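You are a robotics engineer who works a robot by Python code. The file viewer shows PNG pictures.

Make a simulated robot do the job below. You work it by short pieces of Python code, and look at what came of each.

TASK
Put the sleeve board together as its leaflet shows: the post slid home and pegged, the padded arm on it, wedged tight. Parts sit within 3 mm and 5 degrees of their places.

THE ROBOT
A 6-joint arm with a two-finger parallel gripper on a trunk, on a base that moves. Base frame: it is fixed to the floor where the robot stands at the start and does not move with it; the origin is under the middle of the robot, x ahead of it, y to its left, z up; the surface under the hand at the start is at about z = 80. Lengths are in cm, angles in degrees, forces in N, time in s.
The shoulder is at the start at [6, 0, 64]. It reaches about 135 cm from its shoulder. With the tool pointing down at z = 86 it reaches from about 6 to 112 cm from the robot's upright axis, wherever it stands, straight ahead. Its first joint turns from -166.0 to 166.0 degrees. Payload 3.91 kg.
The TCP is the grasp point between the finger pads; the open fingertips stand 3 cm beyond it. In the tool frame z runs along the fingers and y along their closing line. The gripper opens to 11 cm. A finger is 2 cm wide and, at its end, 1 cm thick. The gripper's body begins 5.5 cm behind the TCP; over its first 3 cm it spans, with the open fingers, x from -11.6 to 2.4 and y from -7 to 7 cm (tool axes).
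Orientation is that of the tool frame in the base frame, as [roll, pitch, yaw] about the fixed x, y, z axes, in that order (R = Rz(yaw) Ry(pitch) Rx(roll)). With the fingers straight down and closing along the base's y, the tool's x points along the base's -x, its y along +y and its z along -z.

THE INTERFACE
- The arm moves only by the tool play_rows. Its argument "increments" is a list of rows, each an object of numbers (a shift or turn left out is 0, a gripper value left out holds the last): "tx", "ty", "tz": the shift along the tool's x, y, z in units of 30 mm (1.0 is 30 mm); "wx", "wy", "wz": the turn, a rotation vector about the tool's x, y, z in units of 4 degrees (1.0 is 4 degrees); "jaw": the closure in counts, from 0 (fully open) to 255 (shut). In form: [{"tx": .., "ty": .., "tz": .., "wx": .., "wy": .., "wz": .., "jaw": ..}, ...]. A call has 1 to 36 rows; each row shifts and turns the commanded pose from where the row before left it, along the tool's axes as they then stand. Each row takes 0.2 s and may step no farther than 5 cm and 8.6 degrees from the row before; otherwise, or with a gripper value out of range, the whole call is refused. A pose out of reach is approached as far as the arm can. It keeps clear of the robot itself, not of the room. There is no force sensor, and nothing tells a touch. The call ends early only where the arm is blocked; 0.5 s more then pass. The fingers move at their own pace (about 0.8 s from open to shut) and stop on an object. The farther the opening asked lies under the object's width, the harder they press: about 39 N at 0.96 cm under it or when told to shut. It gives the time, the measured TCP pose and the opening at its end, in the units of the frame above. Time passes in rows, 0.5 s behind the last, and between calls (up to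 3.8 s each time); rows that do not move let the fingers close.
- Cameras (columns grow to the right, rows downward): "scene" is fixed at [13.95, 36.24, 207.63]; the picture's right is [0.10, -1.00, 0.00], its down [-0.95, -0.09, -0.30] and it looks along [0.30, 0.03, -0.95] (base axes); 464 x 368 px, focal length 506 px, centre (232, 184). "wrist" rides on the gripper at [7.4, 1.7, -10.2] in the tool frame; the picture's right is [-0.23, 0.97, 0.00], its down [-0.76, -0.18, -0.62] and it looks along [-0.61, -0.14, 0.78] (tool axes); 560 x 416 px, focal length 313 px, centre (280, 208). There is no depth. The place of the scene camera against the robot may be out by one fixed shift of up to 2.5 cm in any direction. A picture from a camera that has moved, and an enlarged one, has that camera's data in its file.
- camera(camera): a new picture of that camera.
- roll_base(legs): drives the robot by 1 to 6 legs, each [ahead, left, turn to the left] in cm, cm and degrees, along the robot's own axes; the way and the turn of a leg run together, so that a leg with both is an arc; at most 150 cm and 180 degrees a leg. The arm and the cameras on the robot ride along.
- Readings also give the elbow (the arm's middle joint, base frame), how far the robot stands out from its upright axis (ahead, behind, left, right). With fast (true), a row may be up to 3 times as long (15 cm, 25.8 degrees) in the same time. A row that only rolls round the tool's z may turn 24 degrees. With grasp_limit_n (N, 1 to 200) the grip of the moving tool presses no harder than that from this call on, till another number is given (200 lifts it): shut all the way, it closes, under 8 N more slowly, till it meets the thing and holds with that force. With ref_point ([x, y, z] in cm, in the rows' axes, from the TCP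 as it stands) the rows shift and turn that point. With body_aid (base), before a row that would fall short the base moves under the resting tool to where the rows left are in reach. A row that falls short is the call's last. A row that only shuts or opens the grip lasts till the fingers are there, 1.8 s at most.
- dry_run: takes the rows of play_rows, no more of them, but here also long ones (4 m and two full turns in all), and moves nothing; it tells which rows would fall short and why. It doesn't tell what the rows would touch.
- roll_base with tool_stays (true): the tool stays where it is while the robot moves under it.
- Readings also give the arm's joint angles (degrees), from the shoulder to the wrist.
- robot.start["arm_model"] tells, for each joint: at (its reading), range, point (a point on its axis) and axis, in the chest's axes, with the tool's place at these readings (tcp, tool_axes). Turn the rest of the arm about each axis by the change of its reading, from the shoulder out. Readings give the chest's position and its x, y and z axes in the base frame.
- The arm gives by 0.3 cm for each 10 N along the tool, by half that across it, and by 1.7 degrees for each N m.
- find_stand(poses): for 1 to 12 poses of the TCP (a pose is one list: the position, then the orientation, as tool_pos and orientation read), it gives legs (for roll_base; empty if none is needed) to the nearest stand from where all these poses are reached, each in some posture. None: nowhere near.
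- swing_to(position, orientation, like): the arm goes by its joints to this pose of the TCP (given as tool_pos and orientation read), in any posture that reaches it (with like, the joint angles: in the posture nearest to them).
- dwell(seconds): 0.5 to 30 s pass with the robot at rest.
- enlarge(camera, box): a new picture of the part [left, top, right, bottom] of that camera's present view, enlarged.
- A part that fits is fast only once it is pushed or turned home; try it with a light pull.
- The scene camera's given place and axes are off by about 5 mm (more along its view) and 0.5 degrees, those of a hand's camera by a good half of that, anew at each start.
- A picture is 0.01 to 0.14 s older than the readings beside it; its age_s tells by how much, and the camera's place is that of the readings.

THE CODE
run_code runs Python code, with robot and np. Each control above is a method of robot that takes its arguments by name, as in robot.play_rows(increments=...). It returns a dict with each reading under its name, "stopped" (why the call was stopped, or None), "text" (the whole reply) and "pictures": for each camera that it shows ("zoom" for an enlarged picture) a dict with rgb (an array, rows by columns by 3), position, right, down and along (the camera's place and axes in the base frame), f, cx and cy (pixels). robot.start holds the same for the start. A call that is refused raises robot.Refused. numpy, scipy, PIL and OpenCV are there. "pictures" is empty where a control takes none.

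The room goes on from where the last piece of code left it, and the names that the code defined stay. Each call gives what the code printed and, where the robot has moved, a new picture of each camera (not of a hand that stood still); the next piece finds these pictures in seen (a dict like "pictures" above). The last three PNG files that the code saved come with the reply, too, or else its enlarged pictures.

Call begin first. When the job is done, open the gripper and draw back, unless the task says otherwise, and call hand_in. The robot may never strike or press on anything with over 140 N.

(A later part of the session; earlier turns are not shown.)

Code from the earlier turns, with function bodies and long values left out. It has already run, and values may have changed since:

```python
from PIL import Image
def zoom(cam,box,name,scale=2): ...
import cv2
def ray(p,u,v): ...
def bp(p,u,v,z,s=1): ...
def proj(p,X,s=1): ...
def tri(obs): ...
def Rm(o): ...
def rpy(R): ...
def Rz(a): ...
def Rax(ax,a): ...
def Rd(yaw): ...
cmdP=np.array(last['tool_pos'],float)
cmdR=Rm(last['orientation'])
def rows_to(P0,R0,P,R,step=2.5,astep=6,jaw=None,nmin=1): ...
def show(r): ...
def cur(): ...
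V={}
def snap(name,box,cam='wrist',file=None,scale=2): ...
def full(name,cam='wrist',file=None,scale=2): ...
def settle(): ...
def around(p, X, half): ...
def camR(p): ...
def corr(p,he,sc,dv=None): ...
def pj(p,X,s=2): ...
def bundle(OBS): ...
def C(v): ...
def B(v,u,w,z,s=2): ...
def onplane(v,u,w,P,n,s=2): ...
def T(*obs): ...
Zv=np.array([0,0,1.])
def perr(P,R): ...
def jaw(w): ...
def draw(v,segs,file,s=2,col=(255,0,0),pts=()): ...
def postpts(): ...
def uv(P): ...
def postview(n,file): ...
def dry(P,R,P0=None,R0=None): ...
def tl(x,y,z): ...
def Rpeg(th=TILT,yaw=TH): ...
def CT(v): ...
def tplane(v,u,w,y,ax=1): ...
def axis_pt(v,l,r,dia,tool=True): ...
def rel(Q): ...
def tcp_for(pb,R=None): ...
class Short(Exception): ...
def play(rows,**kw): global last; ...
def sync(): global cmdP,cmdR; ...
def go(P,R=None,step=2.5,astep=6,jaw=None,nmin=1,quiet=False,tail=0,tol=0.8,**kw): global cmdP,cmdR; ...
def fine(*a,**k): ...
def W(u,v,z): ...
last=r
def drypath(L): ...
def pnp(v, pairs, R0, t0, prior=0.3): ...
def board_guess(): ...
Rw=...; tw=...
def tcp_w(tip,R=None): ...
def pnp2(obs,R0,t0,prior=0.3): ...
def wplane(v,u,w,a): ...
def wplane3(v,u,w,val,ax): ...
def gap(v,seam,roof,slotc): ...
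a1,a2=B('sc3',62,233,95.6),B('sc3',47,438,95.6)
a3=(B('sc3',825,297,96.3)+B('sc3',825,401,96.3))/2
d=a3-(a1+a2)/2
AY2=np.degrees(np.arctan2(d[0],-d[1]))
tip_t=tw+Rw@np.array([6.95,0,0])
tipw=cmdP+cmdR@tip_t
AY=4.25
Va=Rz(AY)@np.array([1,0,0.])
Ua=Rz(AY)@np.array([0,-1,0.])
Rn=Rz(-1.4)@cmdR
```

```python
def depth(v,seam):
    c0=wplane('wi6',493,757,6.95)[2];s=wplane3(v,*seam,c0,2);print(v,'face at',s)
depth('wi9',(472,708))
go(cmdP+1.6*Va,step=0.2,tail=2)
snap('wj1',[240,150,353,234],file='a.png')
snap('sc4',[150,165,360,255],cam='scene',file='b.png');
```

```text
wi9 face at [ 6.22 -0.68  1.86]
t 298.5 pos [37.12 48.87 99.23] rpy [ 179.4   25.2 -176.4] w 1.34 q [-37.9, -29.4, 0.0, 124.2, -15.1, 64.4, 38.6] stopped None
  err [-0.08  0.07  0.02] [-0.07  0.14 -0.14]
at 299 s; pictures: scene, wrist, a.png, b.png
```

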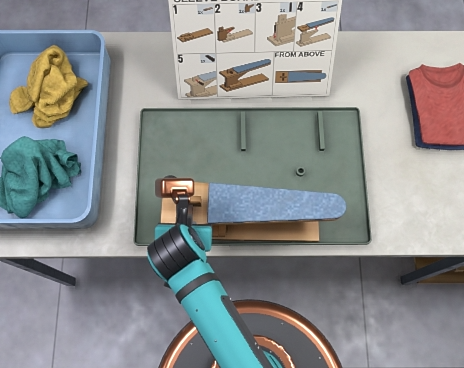

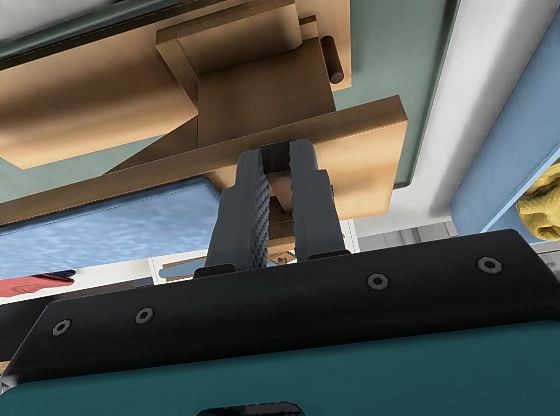

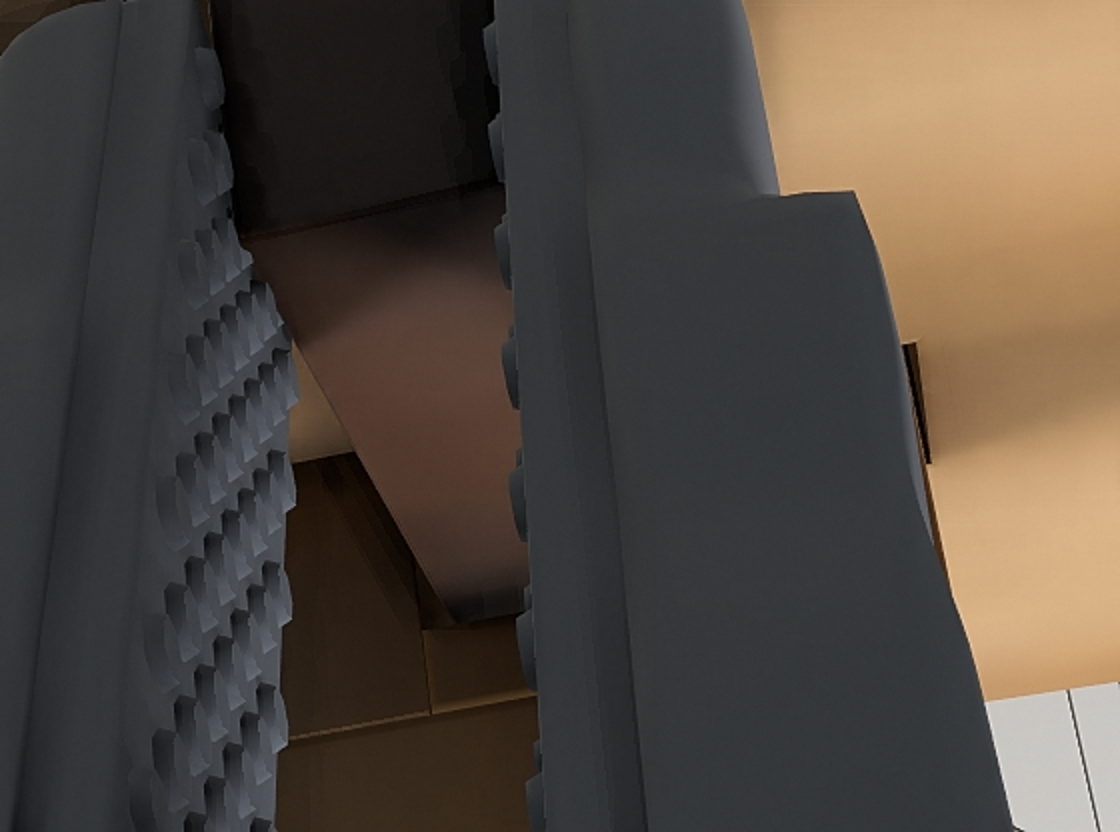

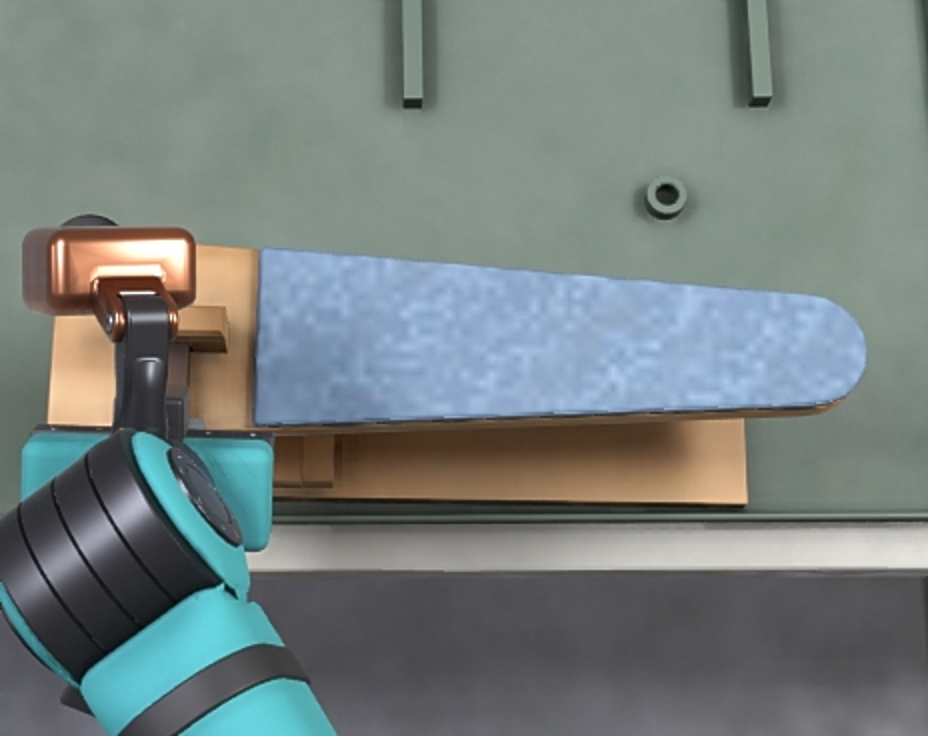

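```python
def scn(): return robot.enlarge(camera='scene',box=[200,175,277,236])['pictures']['zoom']['rgb'].astype(np.float32).mean(2)
def shift(a,b):
    # pad texture, right half of the picture
    A=a[60:230,230:450];Bm=b[60:230,230:450]
    (dx,dy),r=cv2.phaseCorrelate(A,Bm,cv2.createHanningWindow(A.shape[::-1],cv2.CV_32F))
    return round(dx/26.0,3),round(-dy/26.0,3)
s0=scn()
go(cmdP+0.8*Va-[0,0,0.1],step=0.2,tail=2);print(shift(s0,scn()))
for i in range(8):
    go(cmdP+0.3*Va,step=0.15,tail=2,quiet=True);sh=shift(s0,scn());print(i,cur()[0],sh)
    if abs(sh[1])>0.12: break
snap('wj2',[240,140,353,224],file='a.png')
snap('sc5',[150,165,360,255],cam='scene',file='b.png');
```

```text
t 300.0 pos [37.96 48.87 99.25] rpy [ 179.4   25.2 -176.2] w 1.34 q [-36.9, -28.6, 0.0, 123.9, -14.7, 63.7, 37.6] stopped None
  err [-0.04  0.01  0.14] [-0.07  0.14  0.06]
(0.018, -0.002)
0 [38.14 48.93 99.25] (0.016, 0.0)
1 [38.48 48.97 99.15] (0.019, -0.002)
2 [38.84 48.9  99.26] (0.017, 0.003)
3 [39.15 48.97 99.34] (0.019, 0.005)
4 [39.55 48.87 99.21] (0.017, 0.006)
5 [39.78 48.87 99.15] (0.018, 0.006)
6 [40.01 49.01 99.18] (0.017, 0.007)
7 [40.28 48.9  99.21] (0.009, 0.16)
at 307 s; pictures: scene, wrist, a.png, b.png
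```

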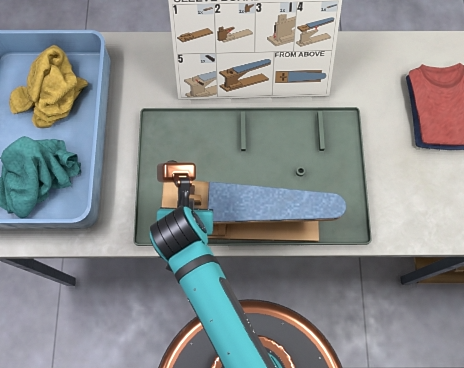

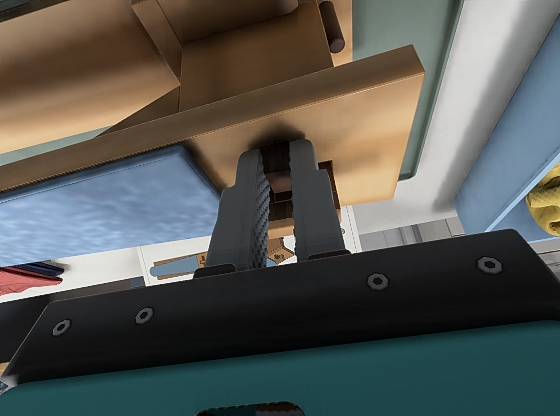

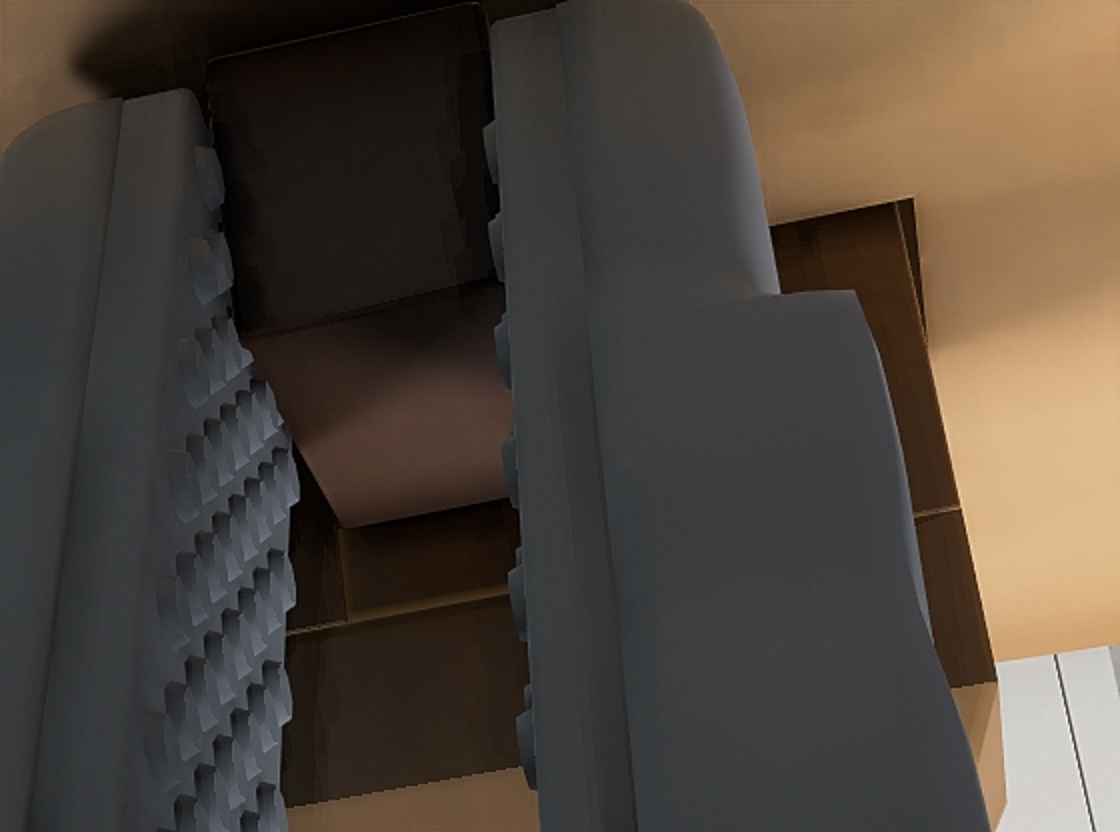

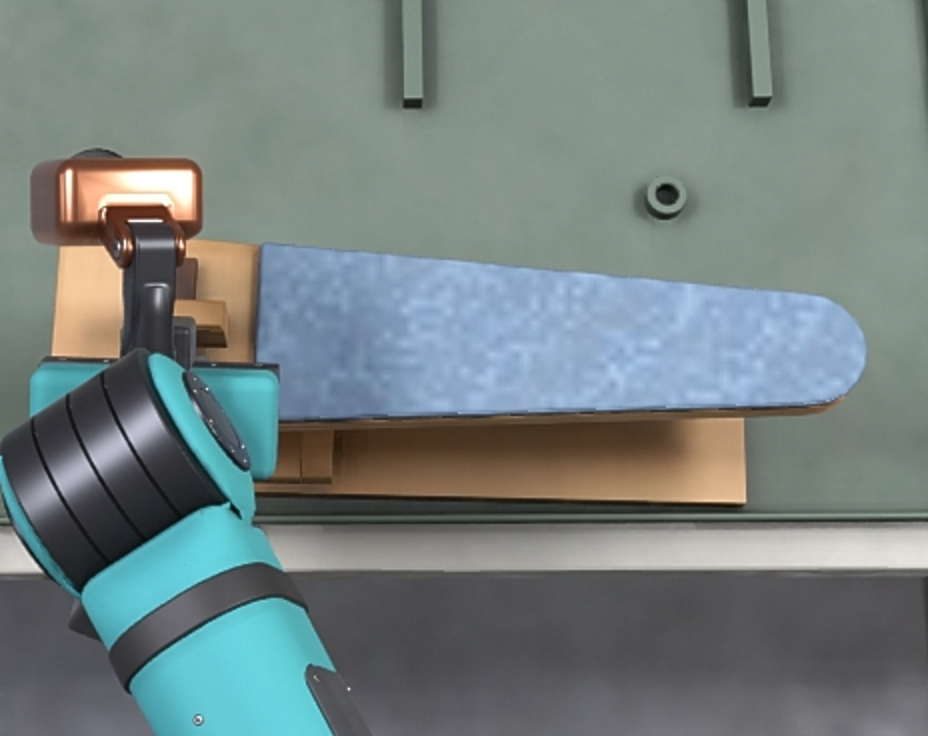

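```python
depth('wj2',(348,623))
show(play([dict(jaw=jaw(3.2))]+[dict(tx=0.0)]))
go(cmdP-1.2*Va+[0,0,2.5],step=0.6,quiet=True)
snap('wj3',[215,90,355,194],file='c.png')
go(cmdP-1*Va+[0,0,5],step=1.2,quiet=True)
go(W(-8,0.5,109),Rd(-90+AY),astep=7,quiet=True,jaw=0)
go(W(-10,0.5,104),quiet=True);show(settle())
p=full('wk0',file='b.png');snap('wk1',around(p,W(-5.6,0.8,96.5),6),file='a.png');
```

```text
wj2 face at [ 2.44 -0.73  1.86]
t 308.0 pos [40.47 48.97 99.33] rpy [ 179.2   25.3 -176.4] w 3.21 q [-34.3, -26.5, 0.0, 122.6, -13.9, 62.1, 35.2] stopped None
t 316.7 pos [ 43.29  53.32 104.14] rpy [180.    0.1  94.3] w 10.99 q [-31.3, -14.1, 0.0, 106.7, -0.2, 87.3, 117.5] stopped None
at 317 s; pictures: scene, wrist, c.png, b.png, a.png
```

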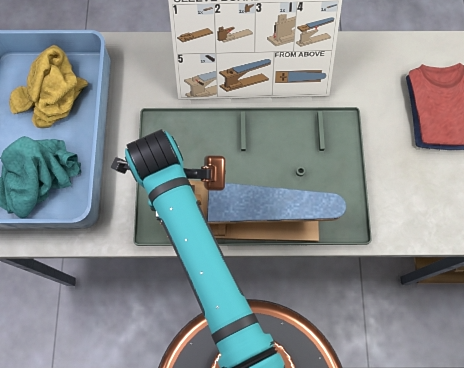

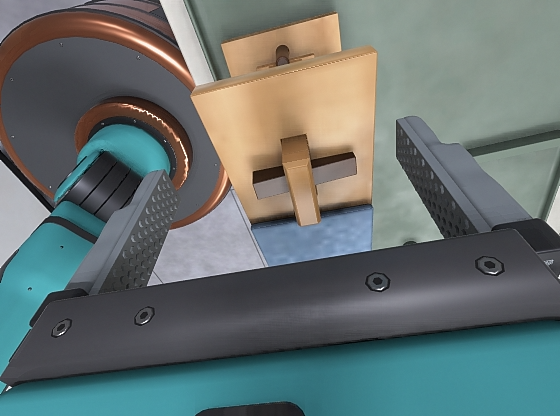

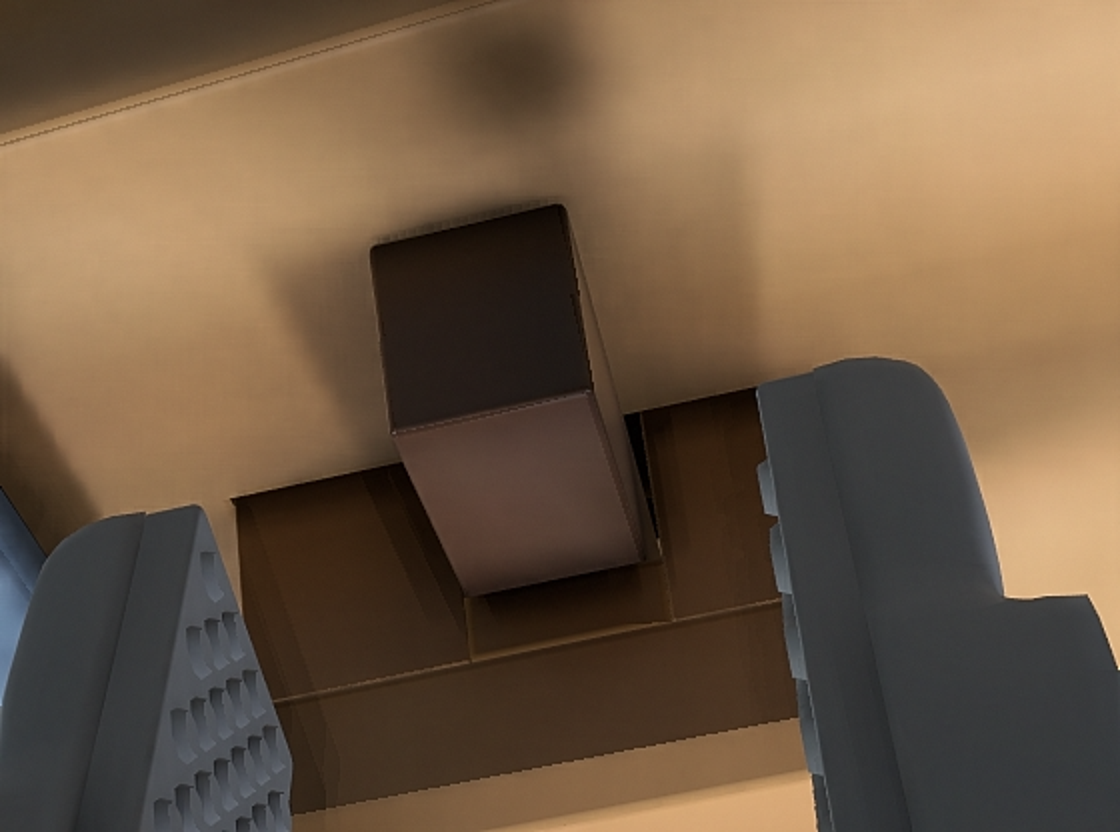

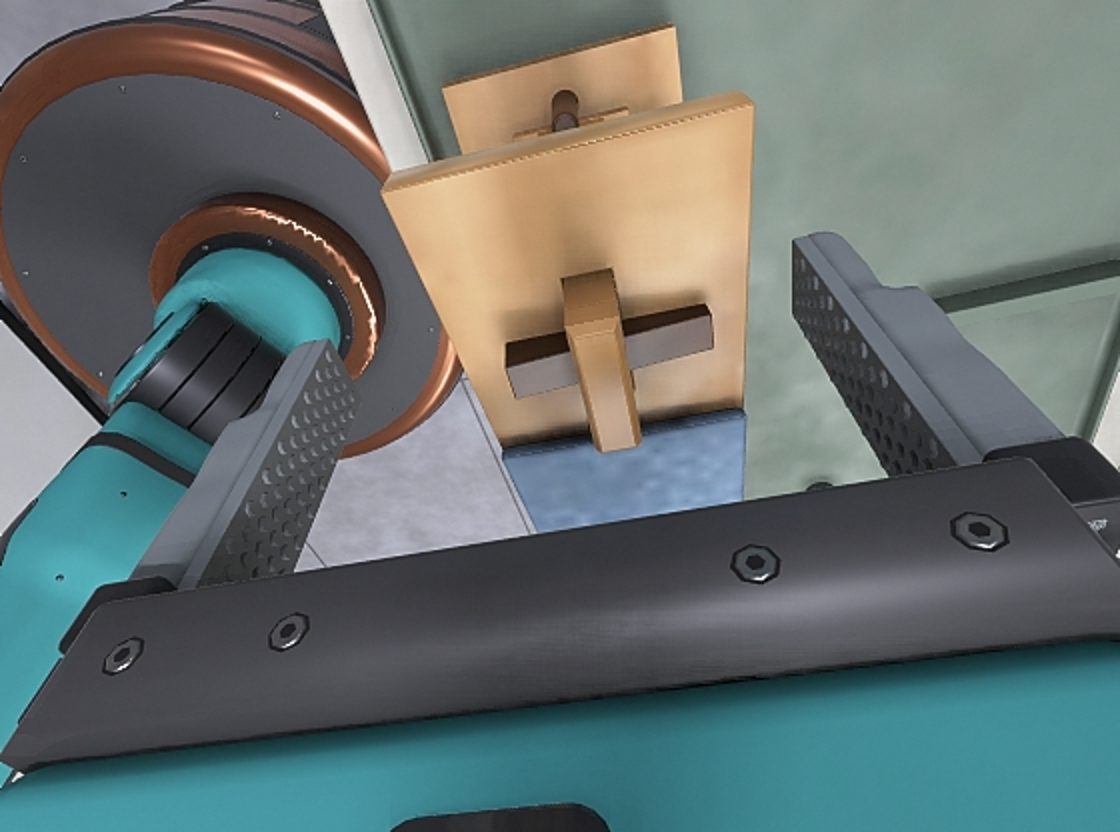

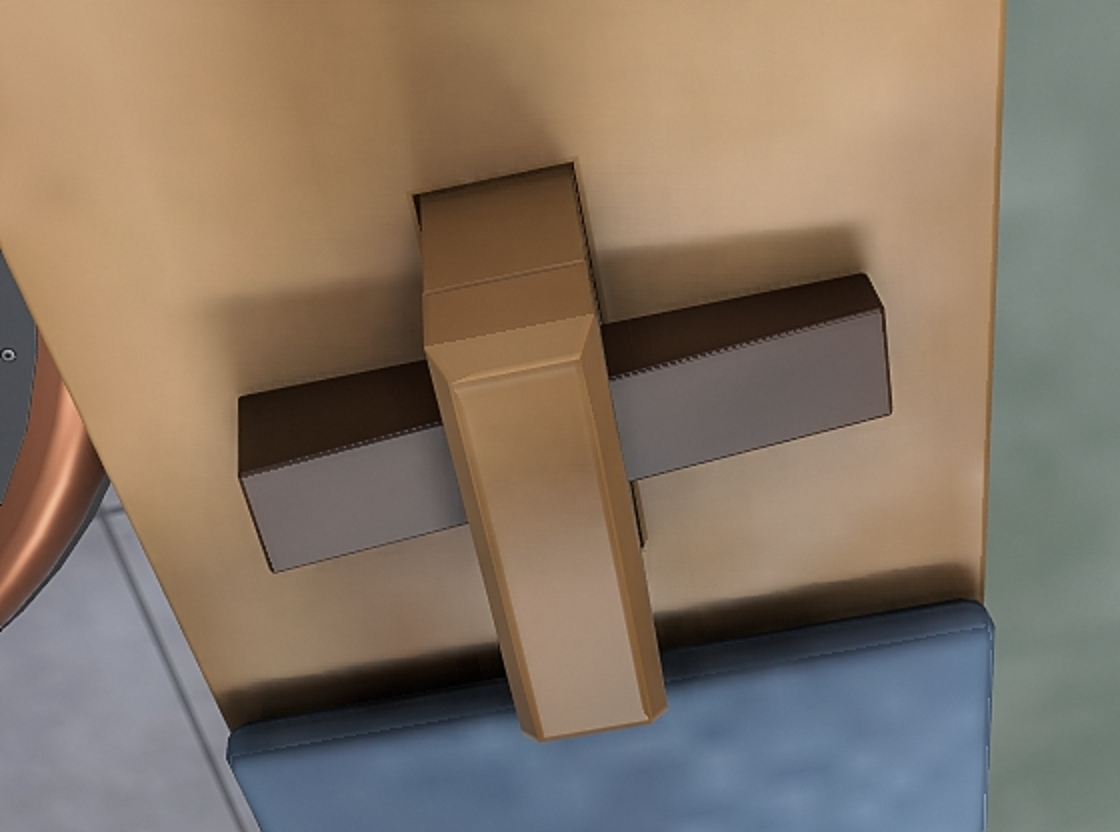

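```python
ZT=95.6
sl1,sl2=B('wk1',413,195,ZT),B('wk1',575,161,ZT);e1,e2=B('wk1',238,396,ZT),B('wk1',865,273,ZT)
dv=(e2-e1)/np.linalg.norm(e2-e1);mid=(sl1+sl2)/2
print('dir',np.degrees(np.arctan2(dv[1],dv[0])),'len',np.linalg.norm(e2-e1),'ends',(e1-mid)@dv,(e2-mid)@dv,'slot w',np.linalg.norm(sl2-sl1),uv(mid))
c1,c2=B('wk0',383,192,ZT),B('wk0',754,105,ZT);print(uv(c1),uv(c2),np.linalg.norm(c2-c1),np.degrees(np.arctan2(*(c2-c1)[[1,0]])))
print('far edge',uv(B('wk1',1004,0,ZT)),uv(B('wk1',984,597,ZT)),'thick top',uv(B('wk1',241,477,ZT+1.6)),uv(B('wk1',273,574,ZT+1.6)))
p=zoom('scene',[268,62,308,94],'a.png',scale=2.4);print(p['f'])
zoom('scene',[214,54,260,94],'b.png',scale=2.4);
```

```text
dir 3.703926364133935 len 6.998812658388105 ends -3.3069796723264044 3.6918329860617014 slot w 1.716036246228858 [-8.18  0.71 95.6 ]
[-12.24  -4.61  95.6 ] [-11.94   6.27  95.6 ] 10.875473725448812 3.6952705697735513
far edge [-8.79  5.98 95.6 ] [-1.29  5.31 95.6 ] thick top [-6.27 -2.52 97.2 ] [-4.94 -2.56 97.2 ]
5813.7
at 317 s; pictures: a.png, b.png
```

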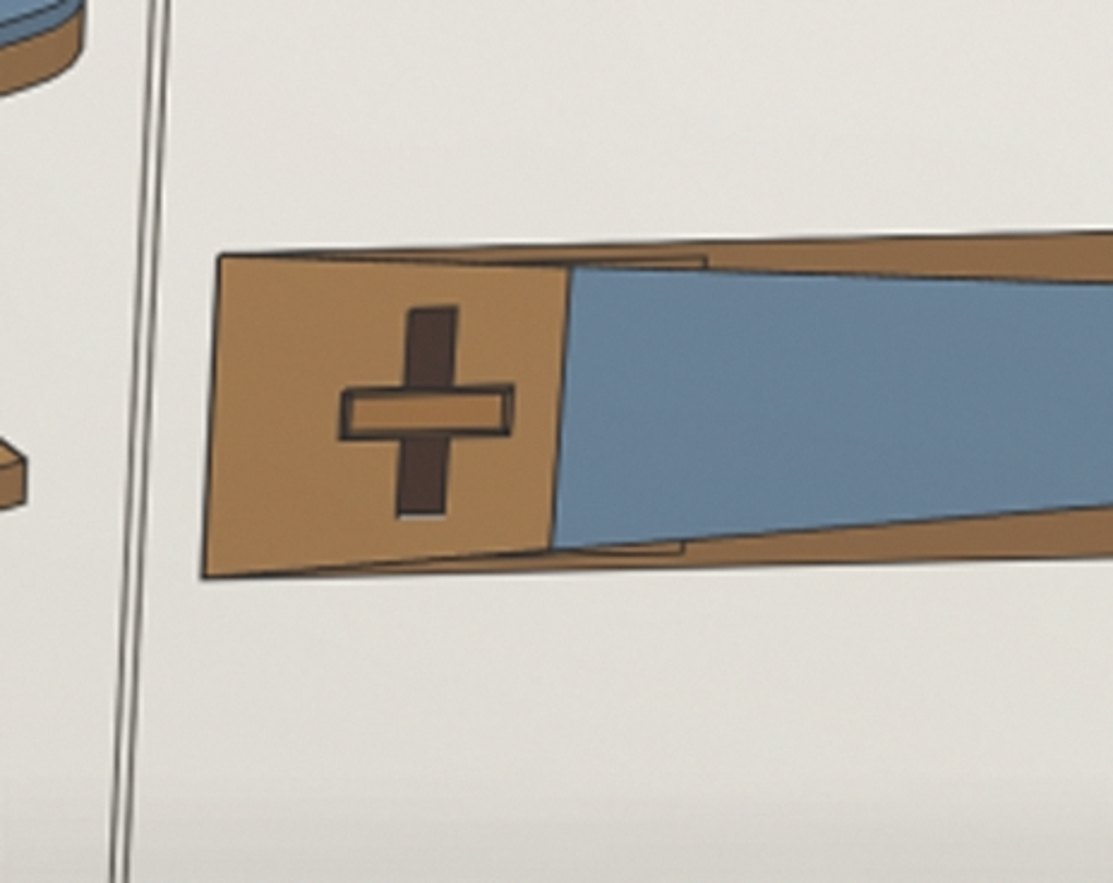

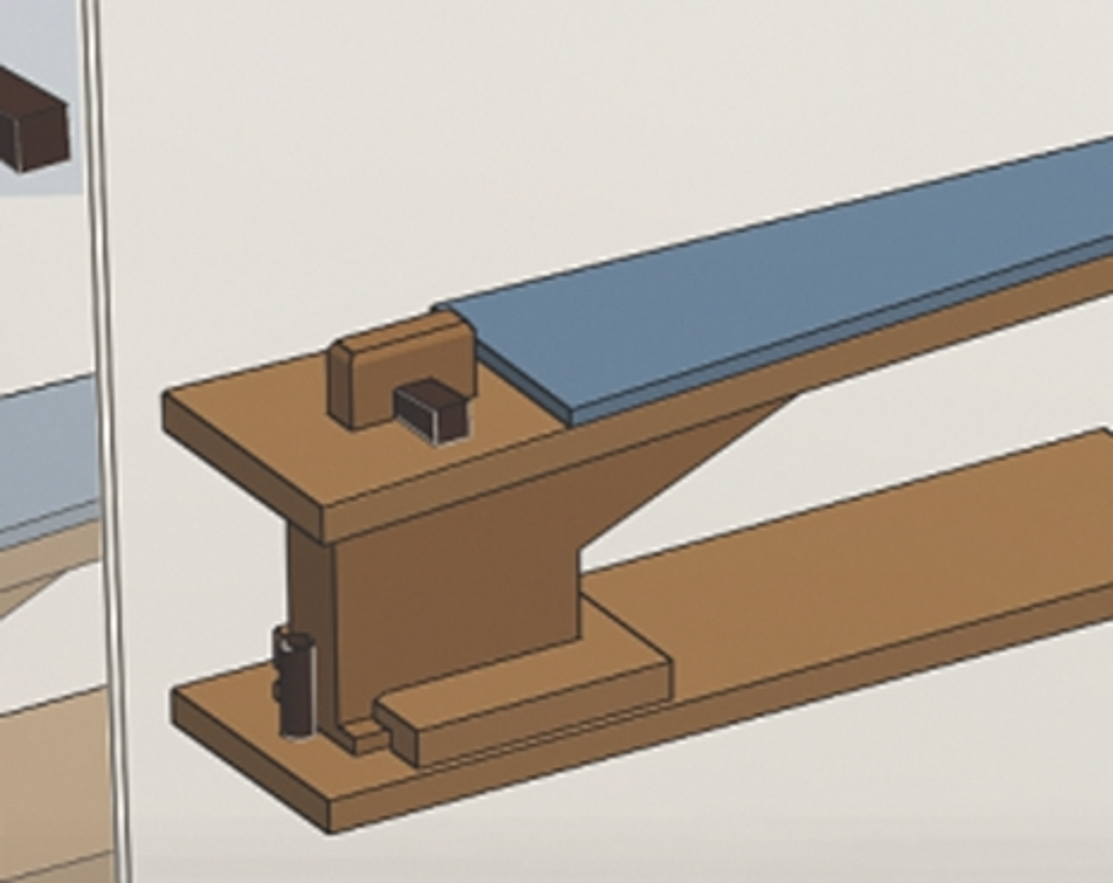

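```python
ZT=95.72
sl1,sl2=B('wk1',413,195,ZT),B('wk1',575,161,ZT);mid=(sl1+sl2)/2
AY=3.7;Va=Rz(AY)@np.array([1,0,0.]);Ua=Rz(AY)@np.array([0,-1,0.])
OS=mid+2.54*Ua
RN=Rax(-Ua,7)@Rd(-90+AY);print(RN)
tipc=OS+0.4*Ua+0.815*Va+[0,0,-0.18]
PN=tipc-3*RN[:,2];print(PN)
for y in (-5.2,5.2): print((PN+RN@np.array([0,y,3])-OS)@np.stack([Ua,Va,Zv],1))
go(PN+[0,0,4],RN,jaw=jaw(10.4),step=1.5,astep=3,quiet=True);fine(n=2,tp=0.12,ta=0.4)
go(PN+[0,0,1.3],step=0.6,tail=2)
p=full('pn0',file='a.png');
```

```text
[[-0.06  0.99 -0.12]
 [ 1.    0.06 -0.01]
 [ 0.   -0.12 -0.99]]
[45.21 48.93 98.52]
[ 0.4  -4.35  0.45]
[ 0.4   5.98 -0.81]
t 319.8 pos [ 45.25  49.08 102.48] rpy [-172.9   -0.2   93.7] w 10.39 q [-24.1, -12.2, 0.0, 107.0, 2.7, 91.7, 110.7] stopped None
  fine err [ 0.04  0.15 -0.04] [0.19 0.11 0.  ]
t 321.3 pos [45.14 49.05 99.72] rpy [-172.9   -0.2   93.7] w 10.39 q [-24.1, -12.2, 0.0, 109.8, 2.7, 88.8, 110.6] stopped None
  err [-0.07  0.12 -0.1 ] [0.19 0.11 0.  ]
at 321 s; pictures: scene, wrist, a.png
```

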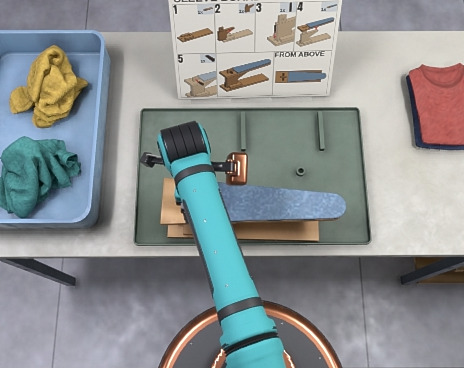

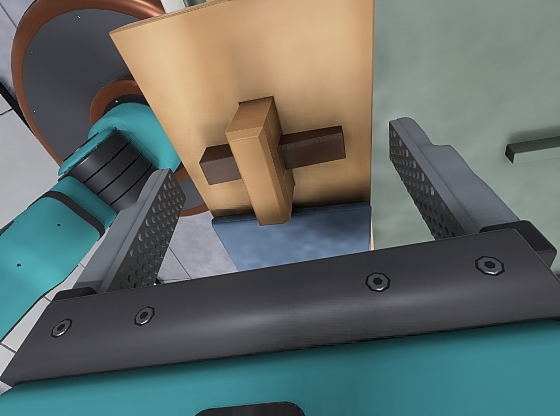

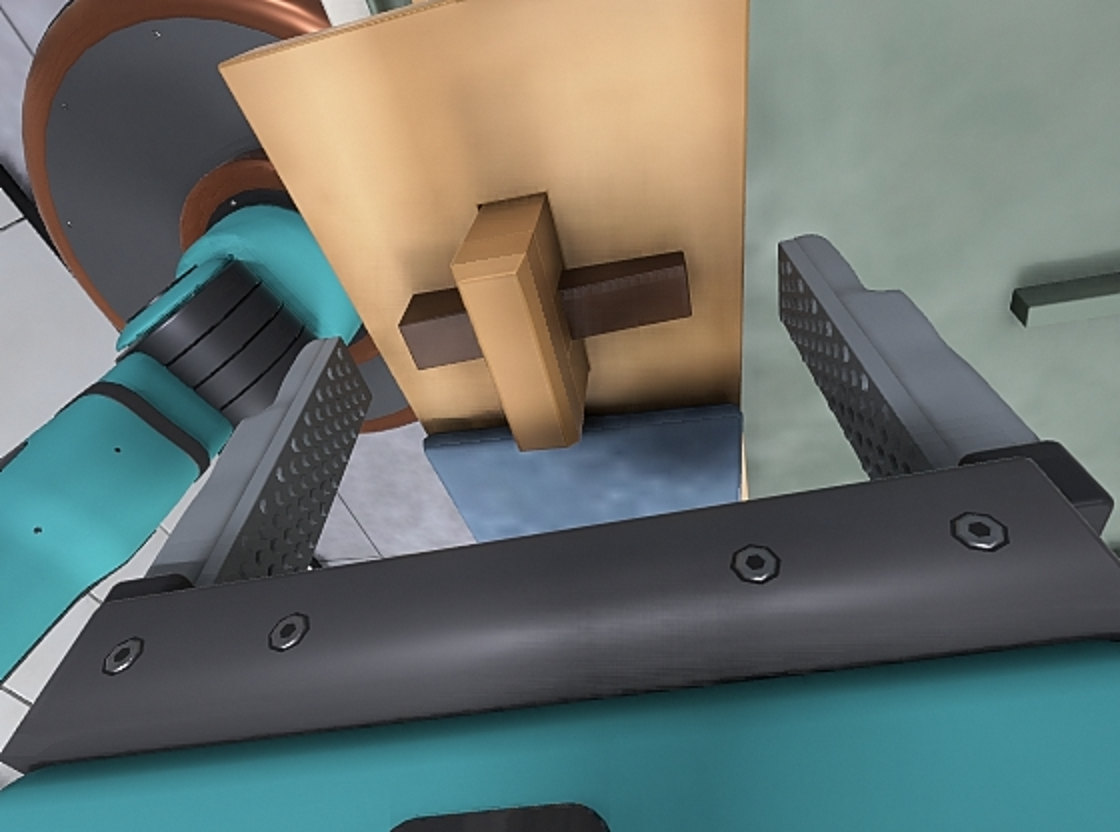

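```python
go(PN+[0,0,0.1],step=0.3,tail=2)
show(play([dict(jaw=jaw(9.2))]+[dict(tx=0.0)]*2))
p=full('pn1');snap('pn2',[160,85,410,271],file='a.png');snap('pn3',[235,95,375,199],file='b.png');
```

```text
t 322.8 pos [45.17 49.09 98.46] rpy [-172.9   -0.2   93.7] w 10.39 q [-24.1, -12.1, 0.0, 111.0, 2.8, 87.6, 110.6] stopped None
  err [-0.04  0.16 -0.16] [0.19 0.11 0.  ]
t 324.0 pos [45.17 49.13 98.45] rpy [-172.8   -0.2   93.7] w 9.18 q [-24.2, -12.1, 0.0, 111.0, 2.8, 87.6, 110.6] stopped None
at 324 s; pictures: scene, wrist, a.png, b.png
```

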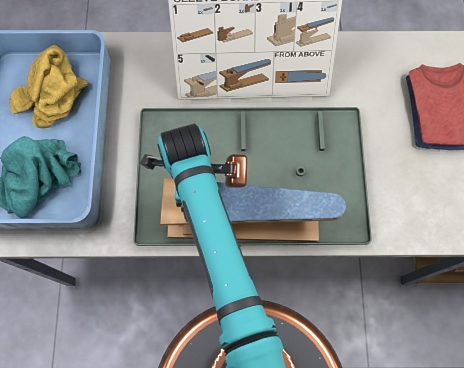

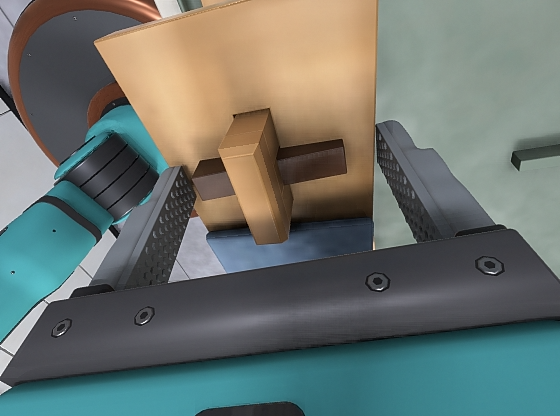

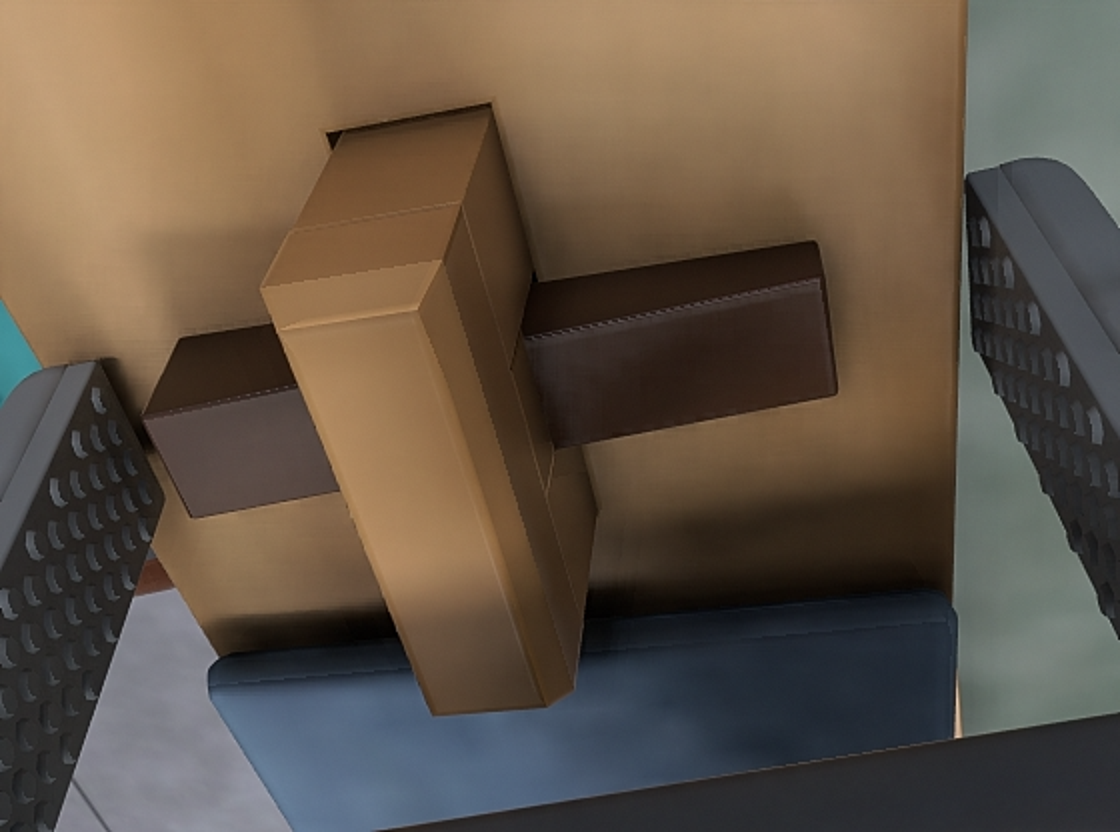

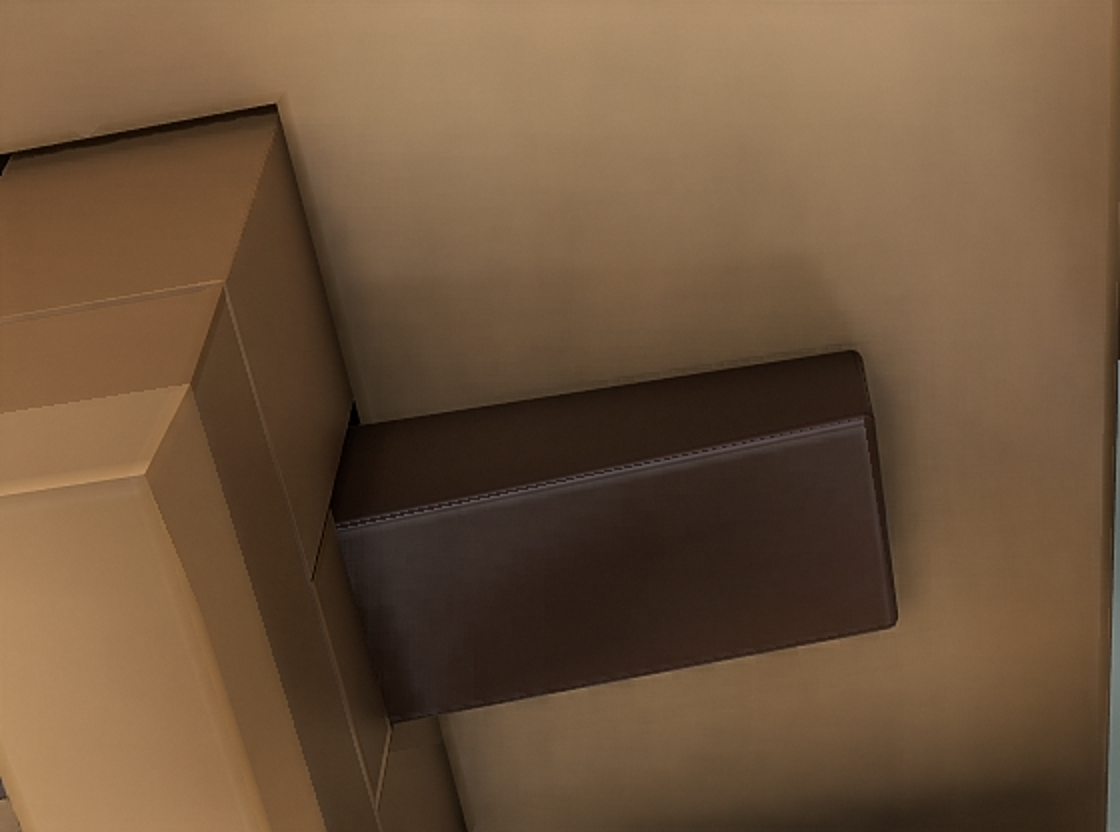

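```python
P,R=cur();RA_=np.stack([Ua,Va,Zv],1)
Ra,ta=pnp2([('pn2',(-2.545,-0.84,0),(326,132)),('pn2',(-2.545,0.84,0),(492,101)),('pn2',(2.545,0.84,0),(597,513)),('pn1',(-6.3,-5.45,0),(189,84)),('pn2',(-0.6,-3.29,0),(180,338)),('pn2',(-0.6,3.67,0),(818,240)),('pn2',(-0.6,-3.29,1.6),(143,417)),('pn2',(0.77,-3.29,1.6),(190,518))],R.T@RA_,R.T@(OS-P),prior=0.4)
w2=last['width']/2
for x in (1,-1):
    print('near tip',Ra.T@(np.array([x,-w2,3])-ta),'far tip',Ra.T@(np.array([x,w2,3])-ta))
print('wedge top edge in tool',Ra@np.array([0,-3.29,1.6])+ta)
def aplane(v,u,w,z=0):
    o,d=ray(CT(v),u/2,w/2);o=Ra.T@(o-ta);d=Ra.T@d;return o+d*(z-o[2])/d[2]
print('far edge',aplane('pn2',966,172),aplane('pn2',960,340),'finger',aplane('pn2',966,175,-0.75))
```

```text
res [  4.  -0.   2.   0.   3.   1.   4.   8.  -0.  -4.  -2.  -2. -11.   0.  -7.   2.] d [ 0.13  0.18  0.08  0.04  0.42 -0.04]
near tip [-0.69 -3.94  0.42] far tip [-0.69  5.16 -0.72]
near tip [ 1.31 -3.94  0.43] far tip [ 1.31  5.16 -0.71]
wedge top edge in tool [ 0.31 -4.09  1.75]
far edge [-1.05  5.12  0.  ] [ 0.8   4.99 -0.  ] finger [-0.65  5.19 -0.75]
at 324 s; pictures: none, as the robot has not moved
```

```python
go(cmdP+0.24*Va,step=0.12,tail=2)
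snap('pn4',[235,95,375,199])
show(play([dict(jaw=255)]+[dict(tx=0.0)]*6,grasp_limit_n=7))
snap('pn5',[235,95,375,199],file='b.png');snap('pn6',[160,85,410,271],file='c.png')
Image.fromarray(V['pn4']['rgb']).resize((1120,832),Image.BICUBIC).save('a.png')
```

```text
t 325.0 pos [45.57 49.11 98.34] rpy [-172.8   -0.2   93.7] w 9.18 q [-24.0, -11.8, 0.0, 110.8, 2.7, 87.6, 110.4] stopped None
  err [ 0.12  0.17 -0.28] [0.19 0.21 0.  ]
t 331.3 pos [45.61 49.13 98.31] rpy [-173.1   -0.2   93.6] w 8.31 q [-24.1, -11.8, 0.0, 110.8, 2.6, 87.4, 110.6] stopped None
at 333 s; pictures: scene, wrist, b.png, c.png, a.png
```

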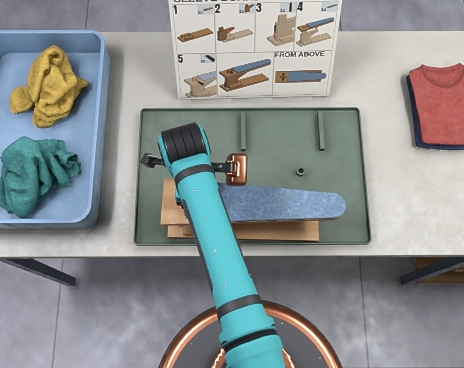

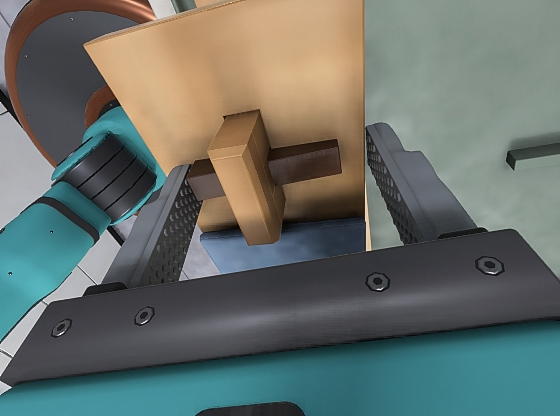

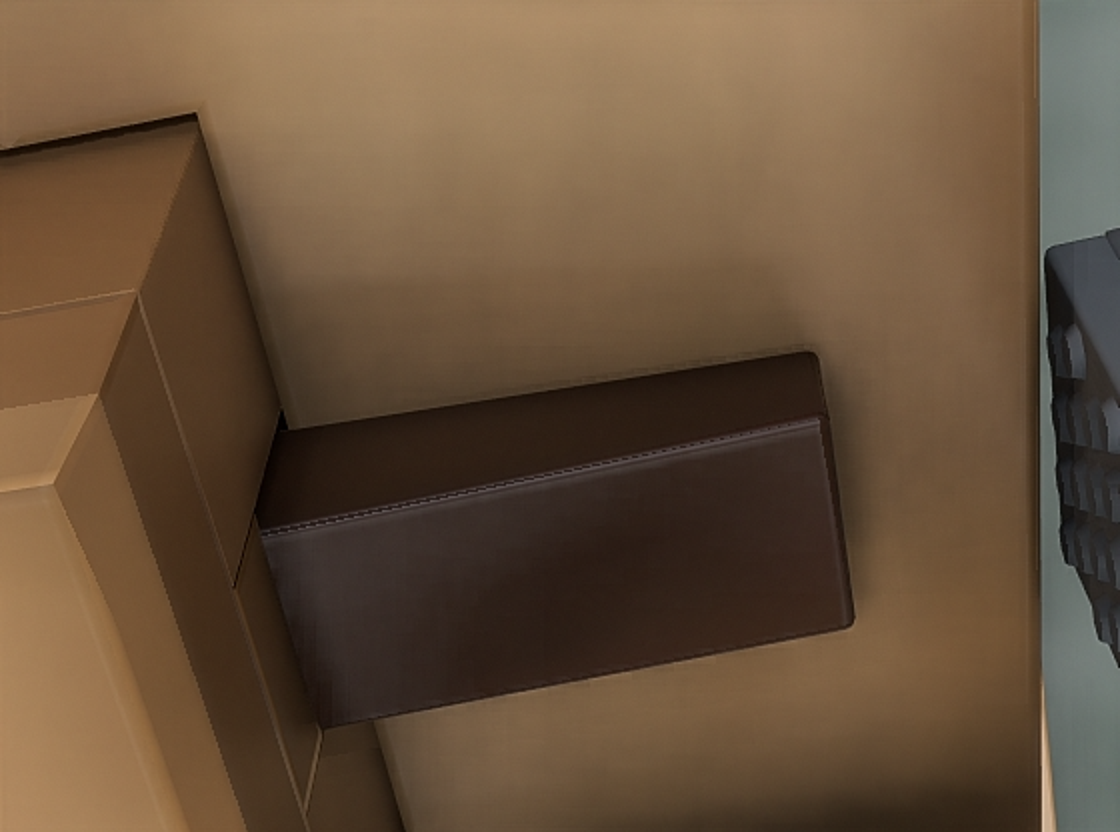

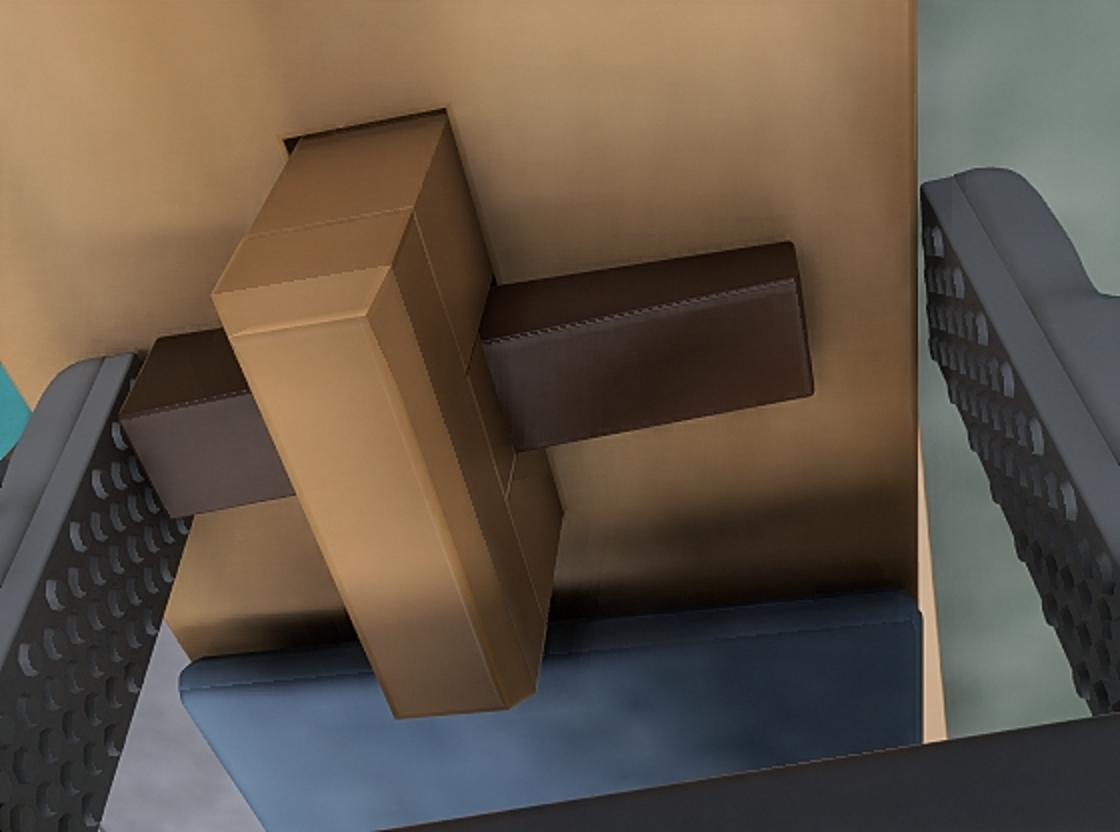

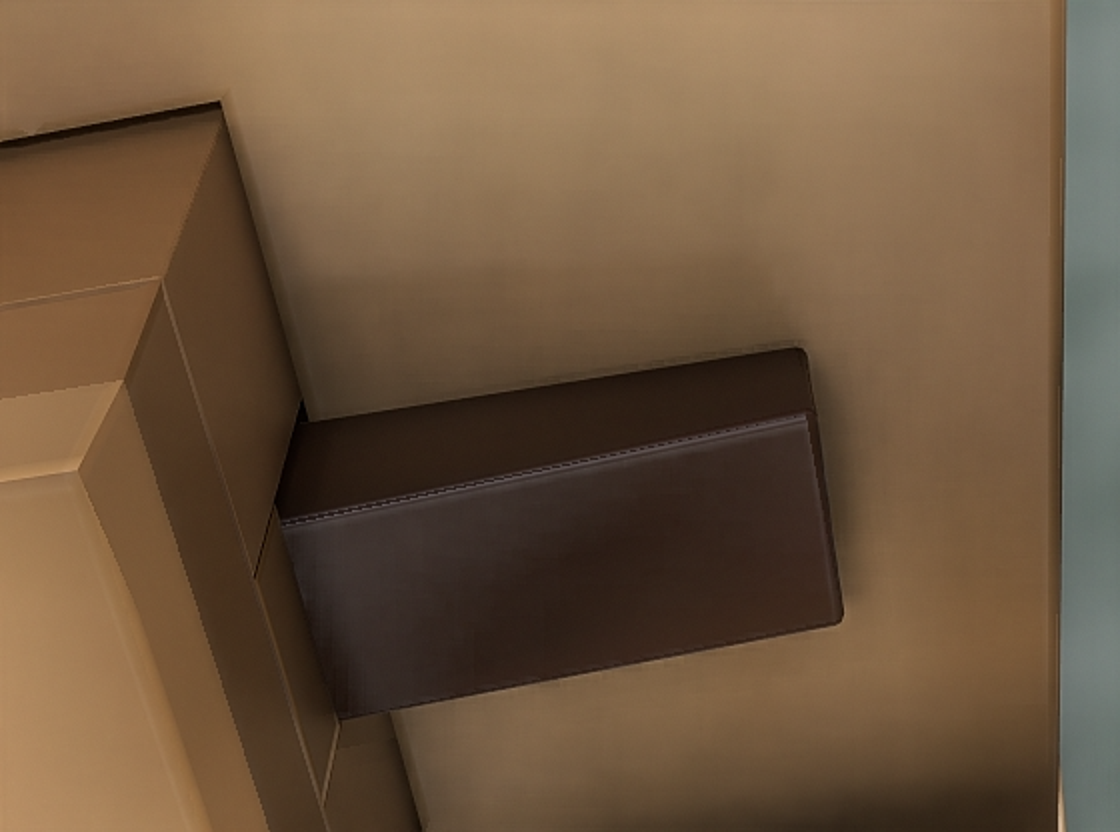

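```python
show(play([dict(jaw=jaw(10.4))]+[dict(tx=0.0)]*2))
snap('pn7',[235,95,375,199],file='b.png')
go(cmdP+[0,0,3],step=1,quiet=True)
VW=OS-3.5*Ua-1.68*Va+[0,0,7.0]
go(VW,Rd(-90+AY),step=1.5,astep=3,quiet=True);show(settle())
p=full('wk2');snap('wk3',around(p,OS+[0,0,0.6],5.2),file='a.png');
```

```text
t 335.8 pos [45.61 49.07 98.31] rpy [-173.    -0.1   93.6] w 10.37 q [-24.0, -11.8, 0.0, 110.8, 2.6, 87.4, 110.5] stopped None
t 338.5 pos [ 42.03  52.79 102.67] rpy [-180.     0.    93.7] w 10.37 q [-31.6, -15.4, 0.0, 109.3, 0.0, 86.0, 118.4] stopped None
at 339 s; pictures: scene, wrist, b.png, a.png
```

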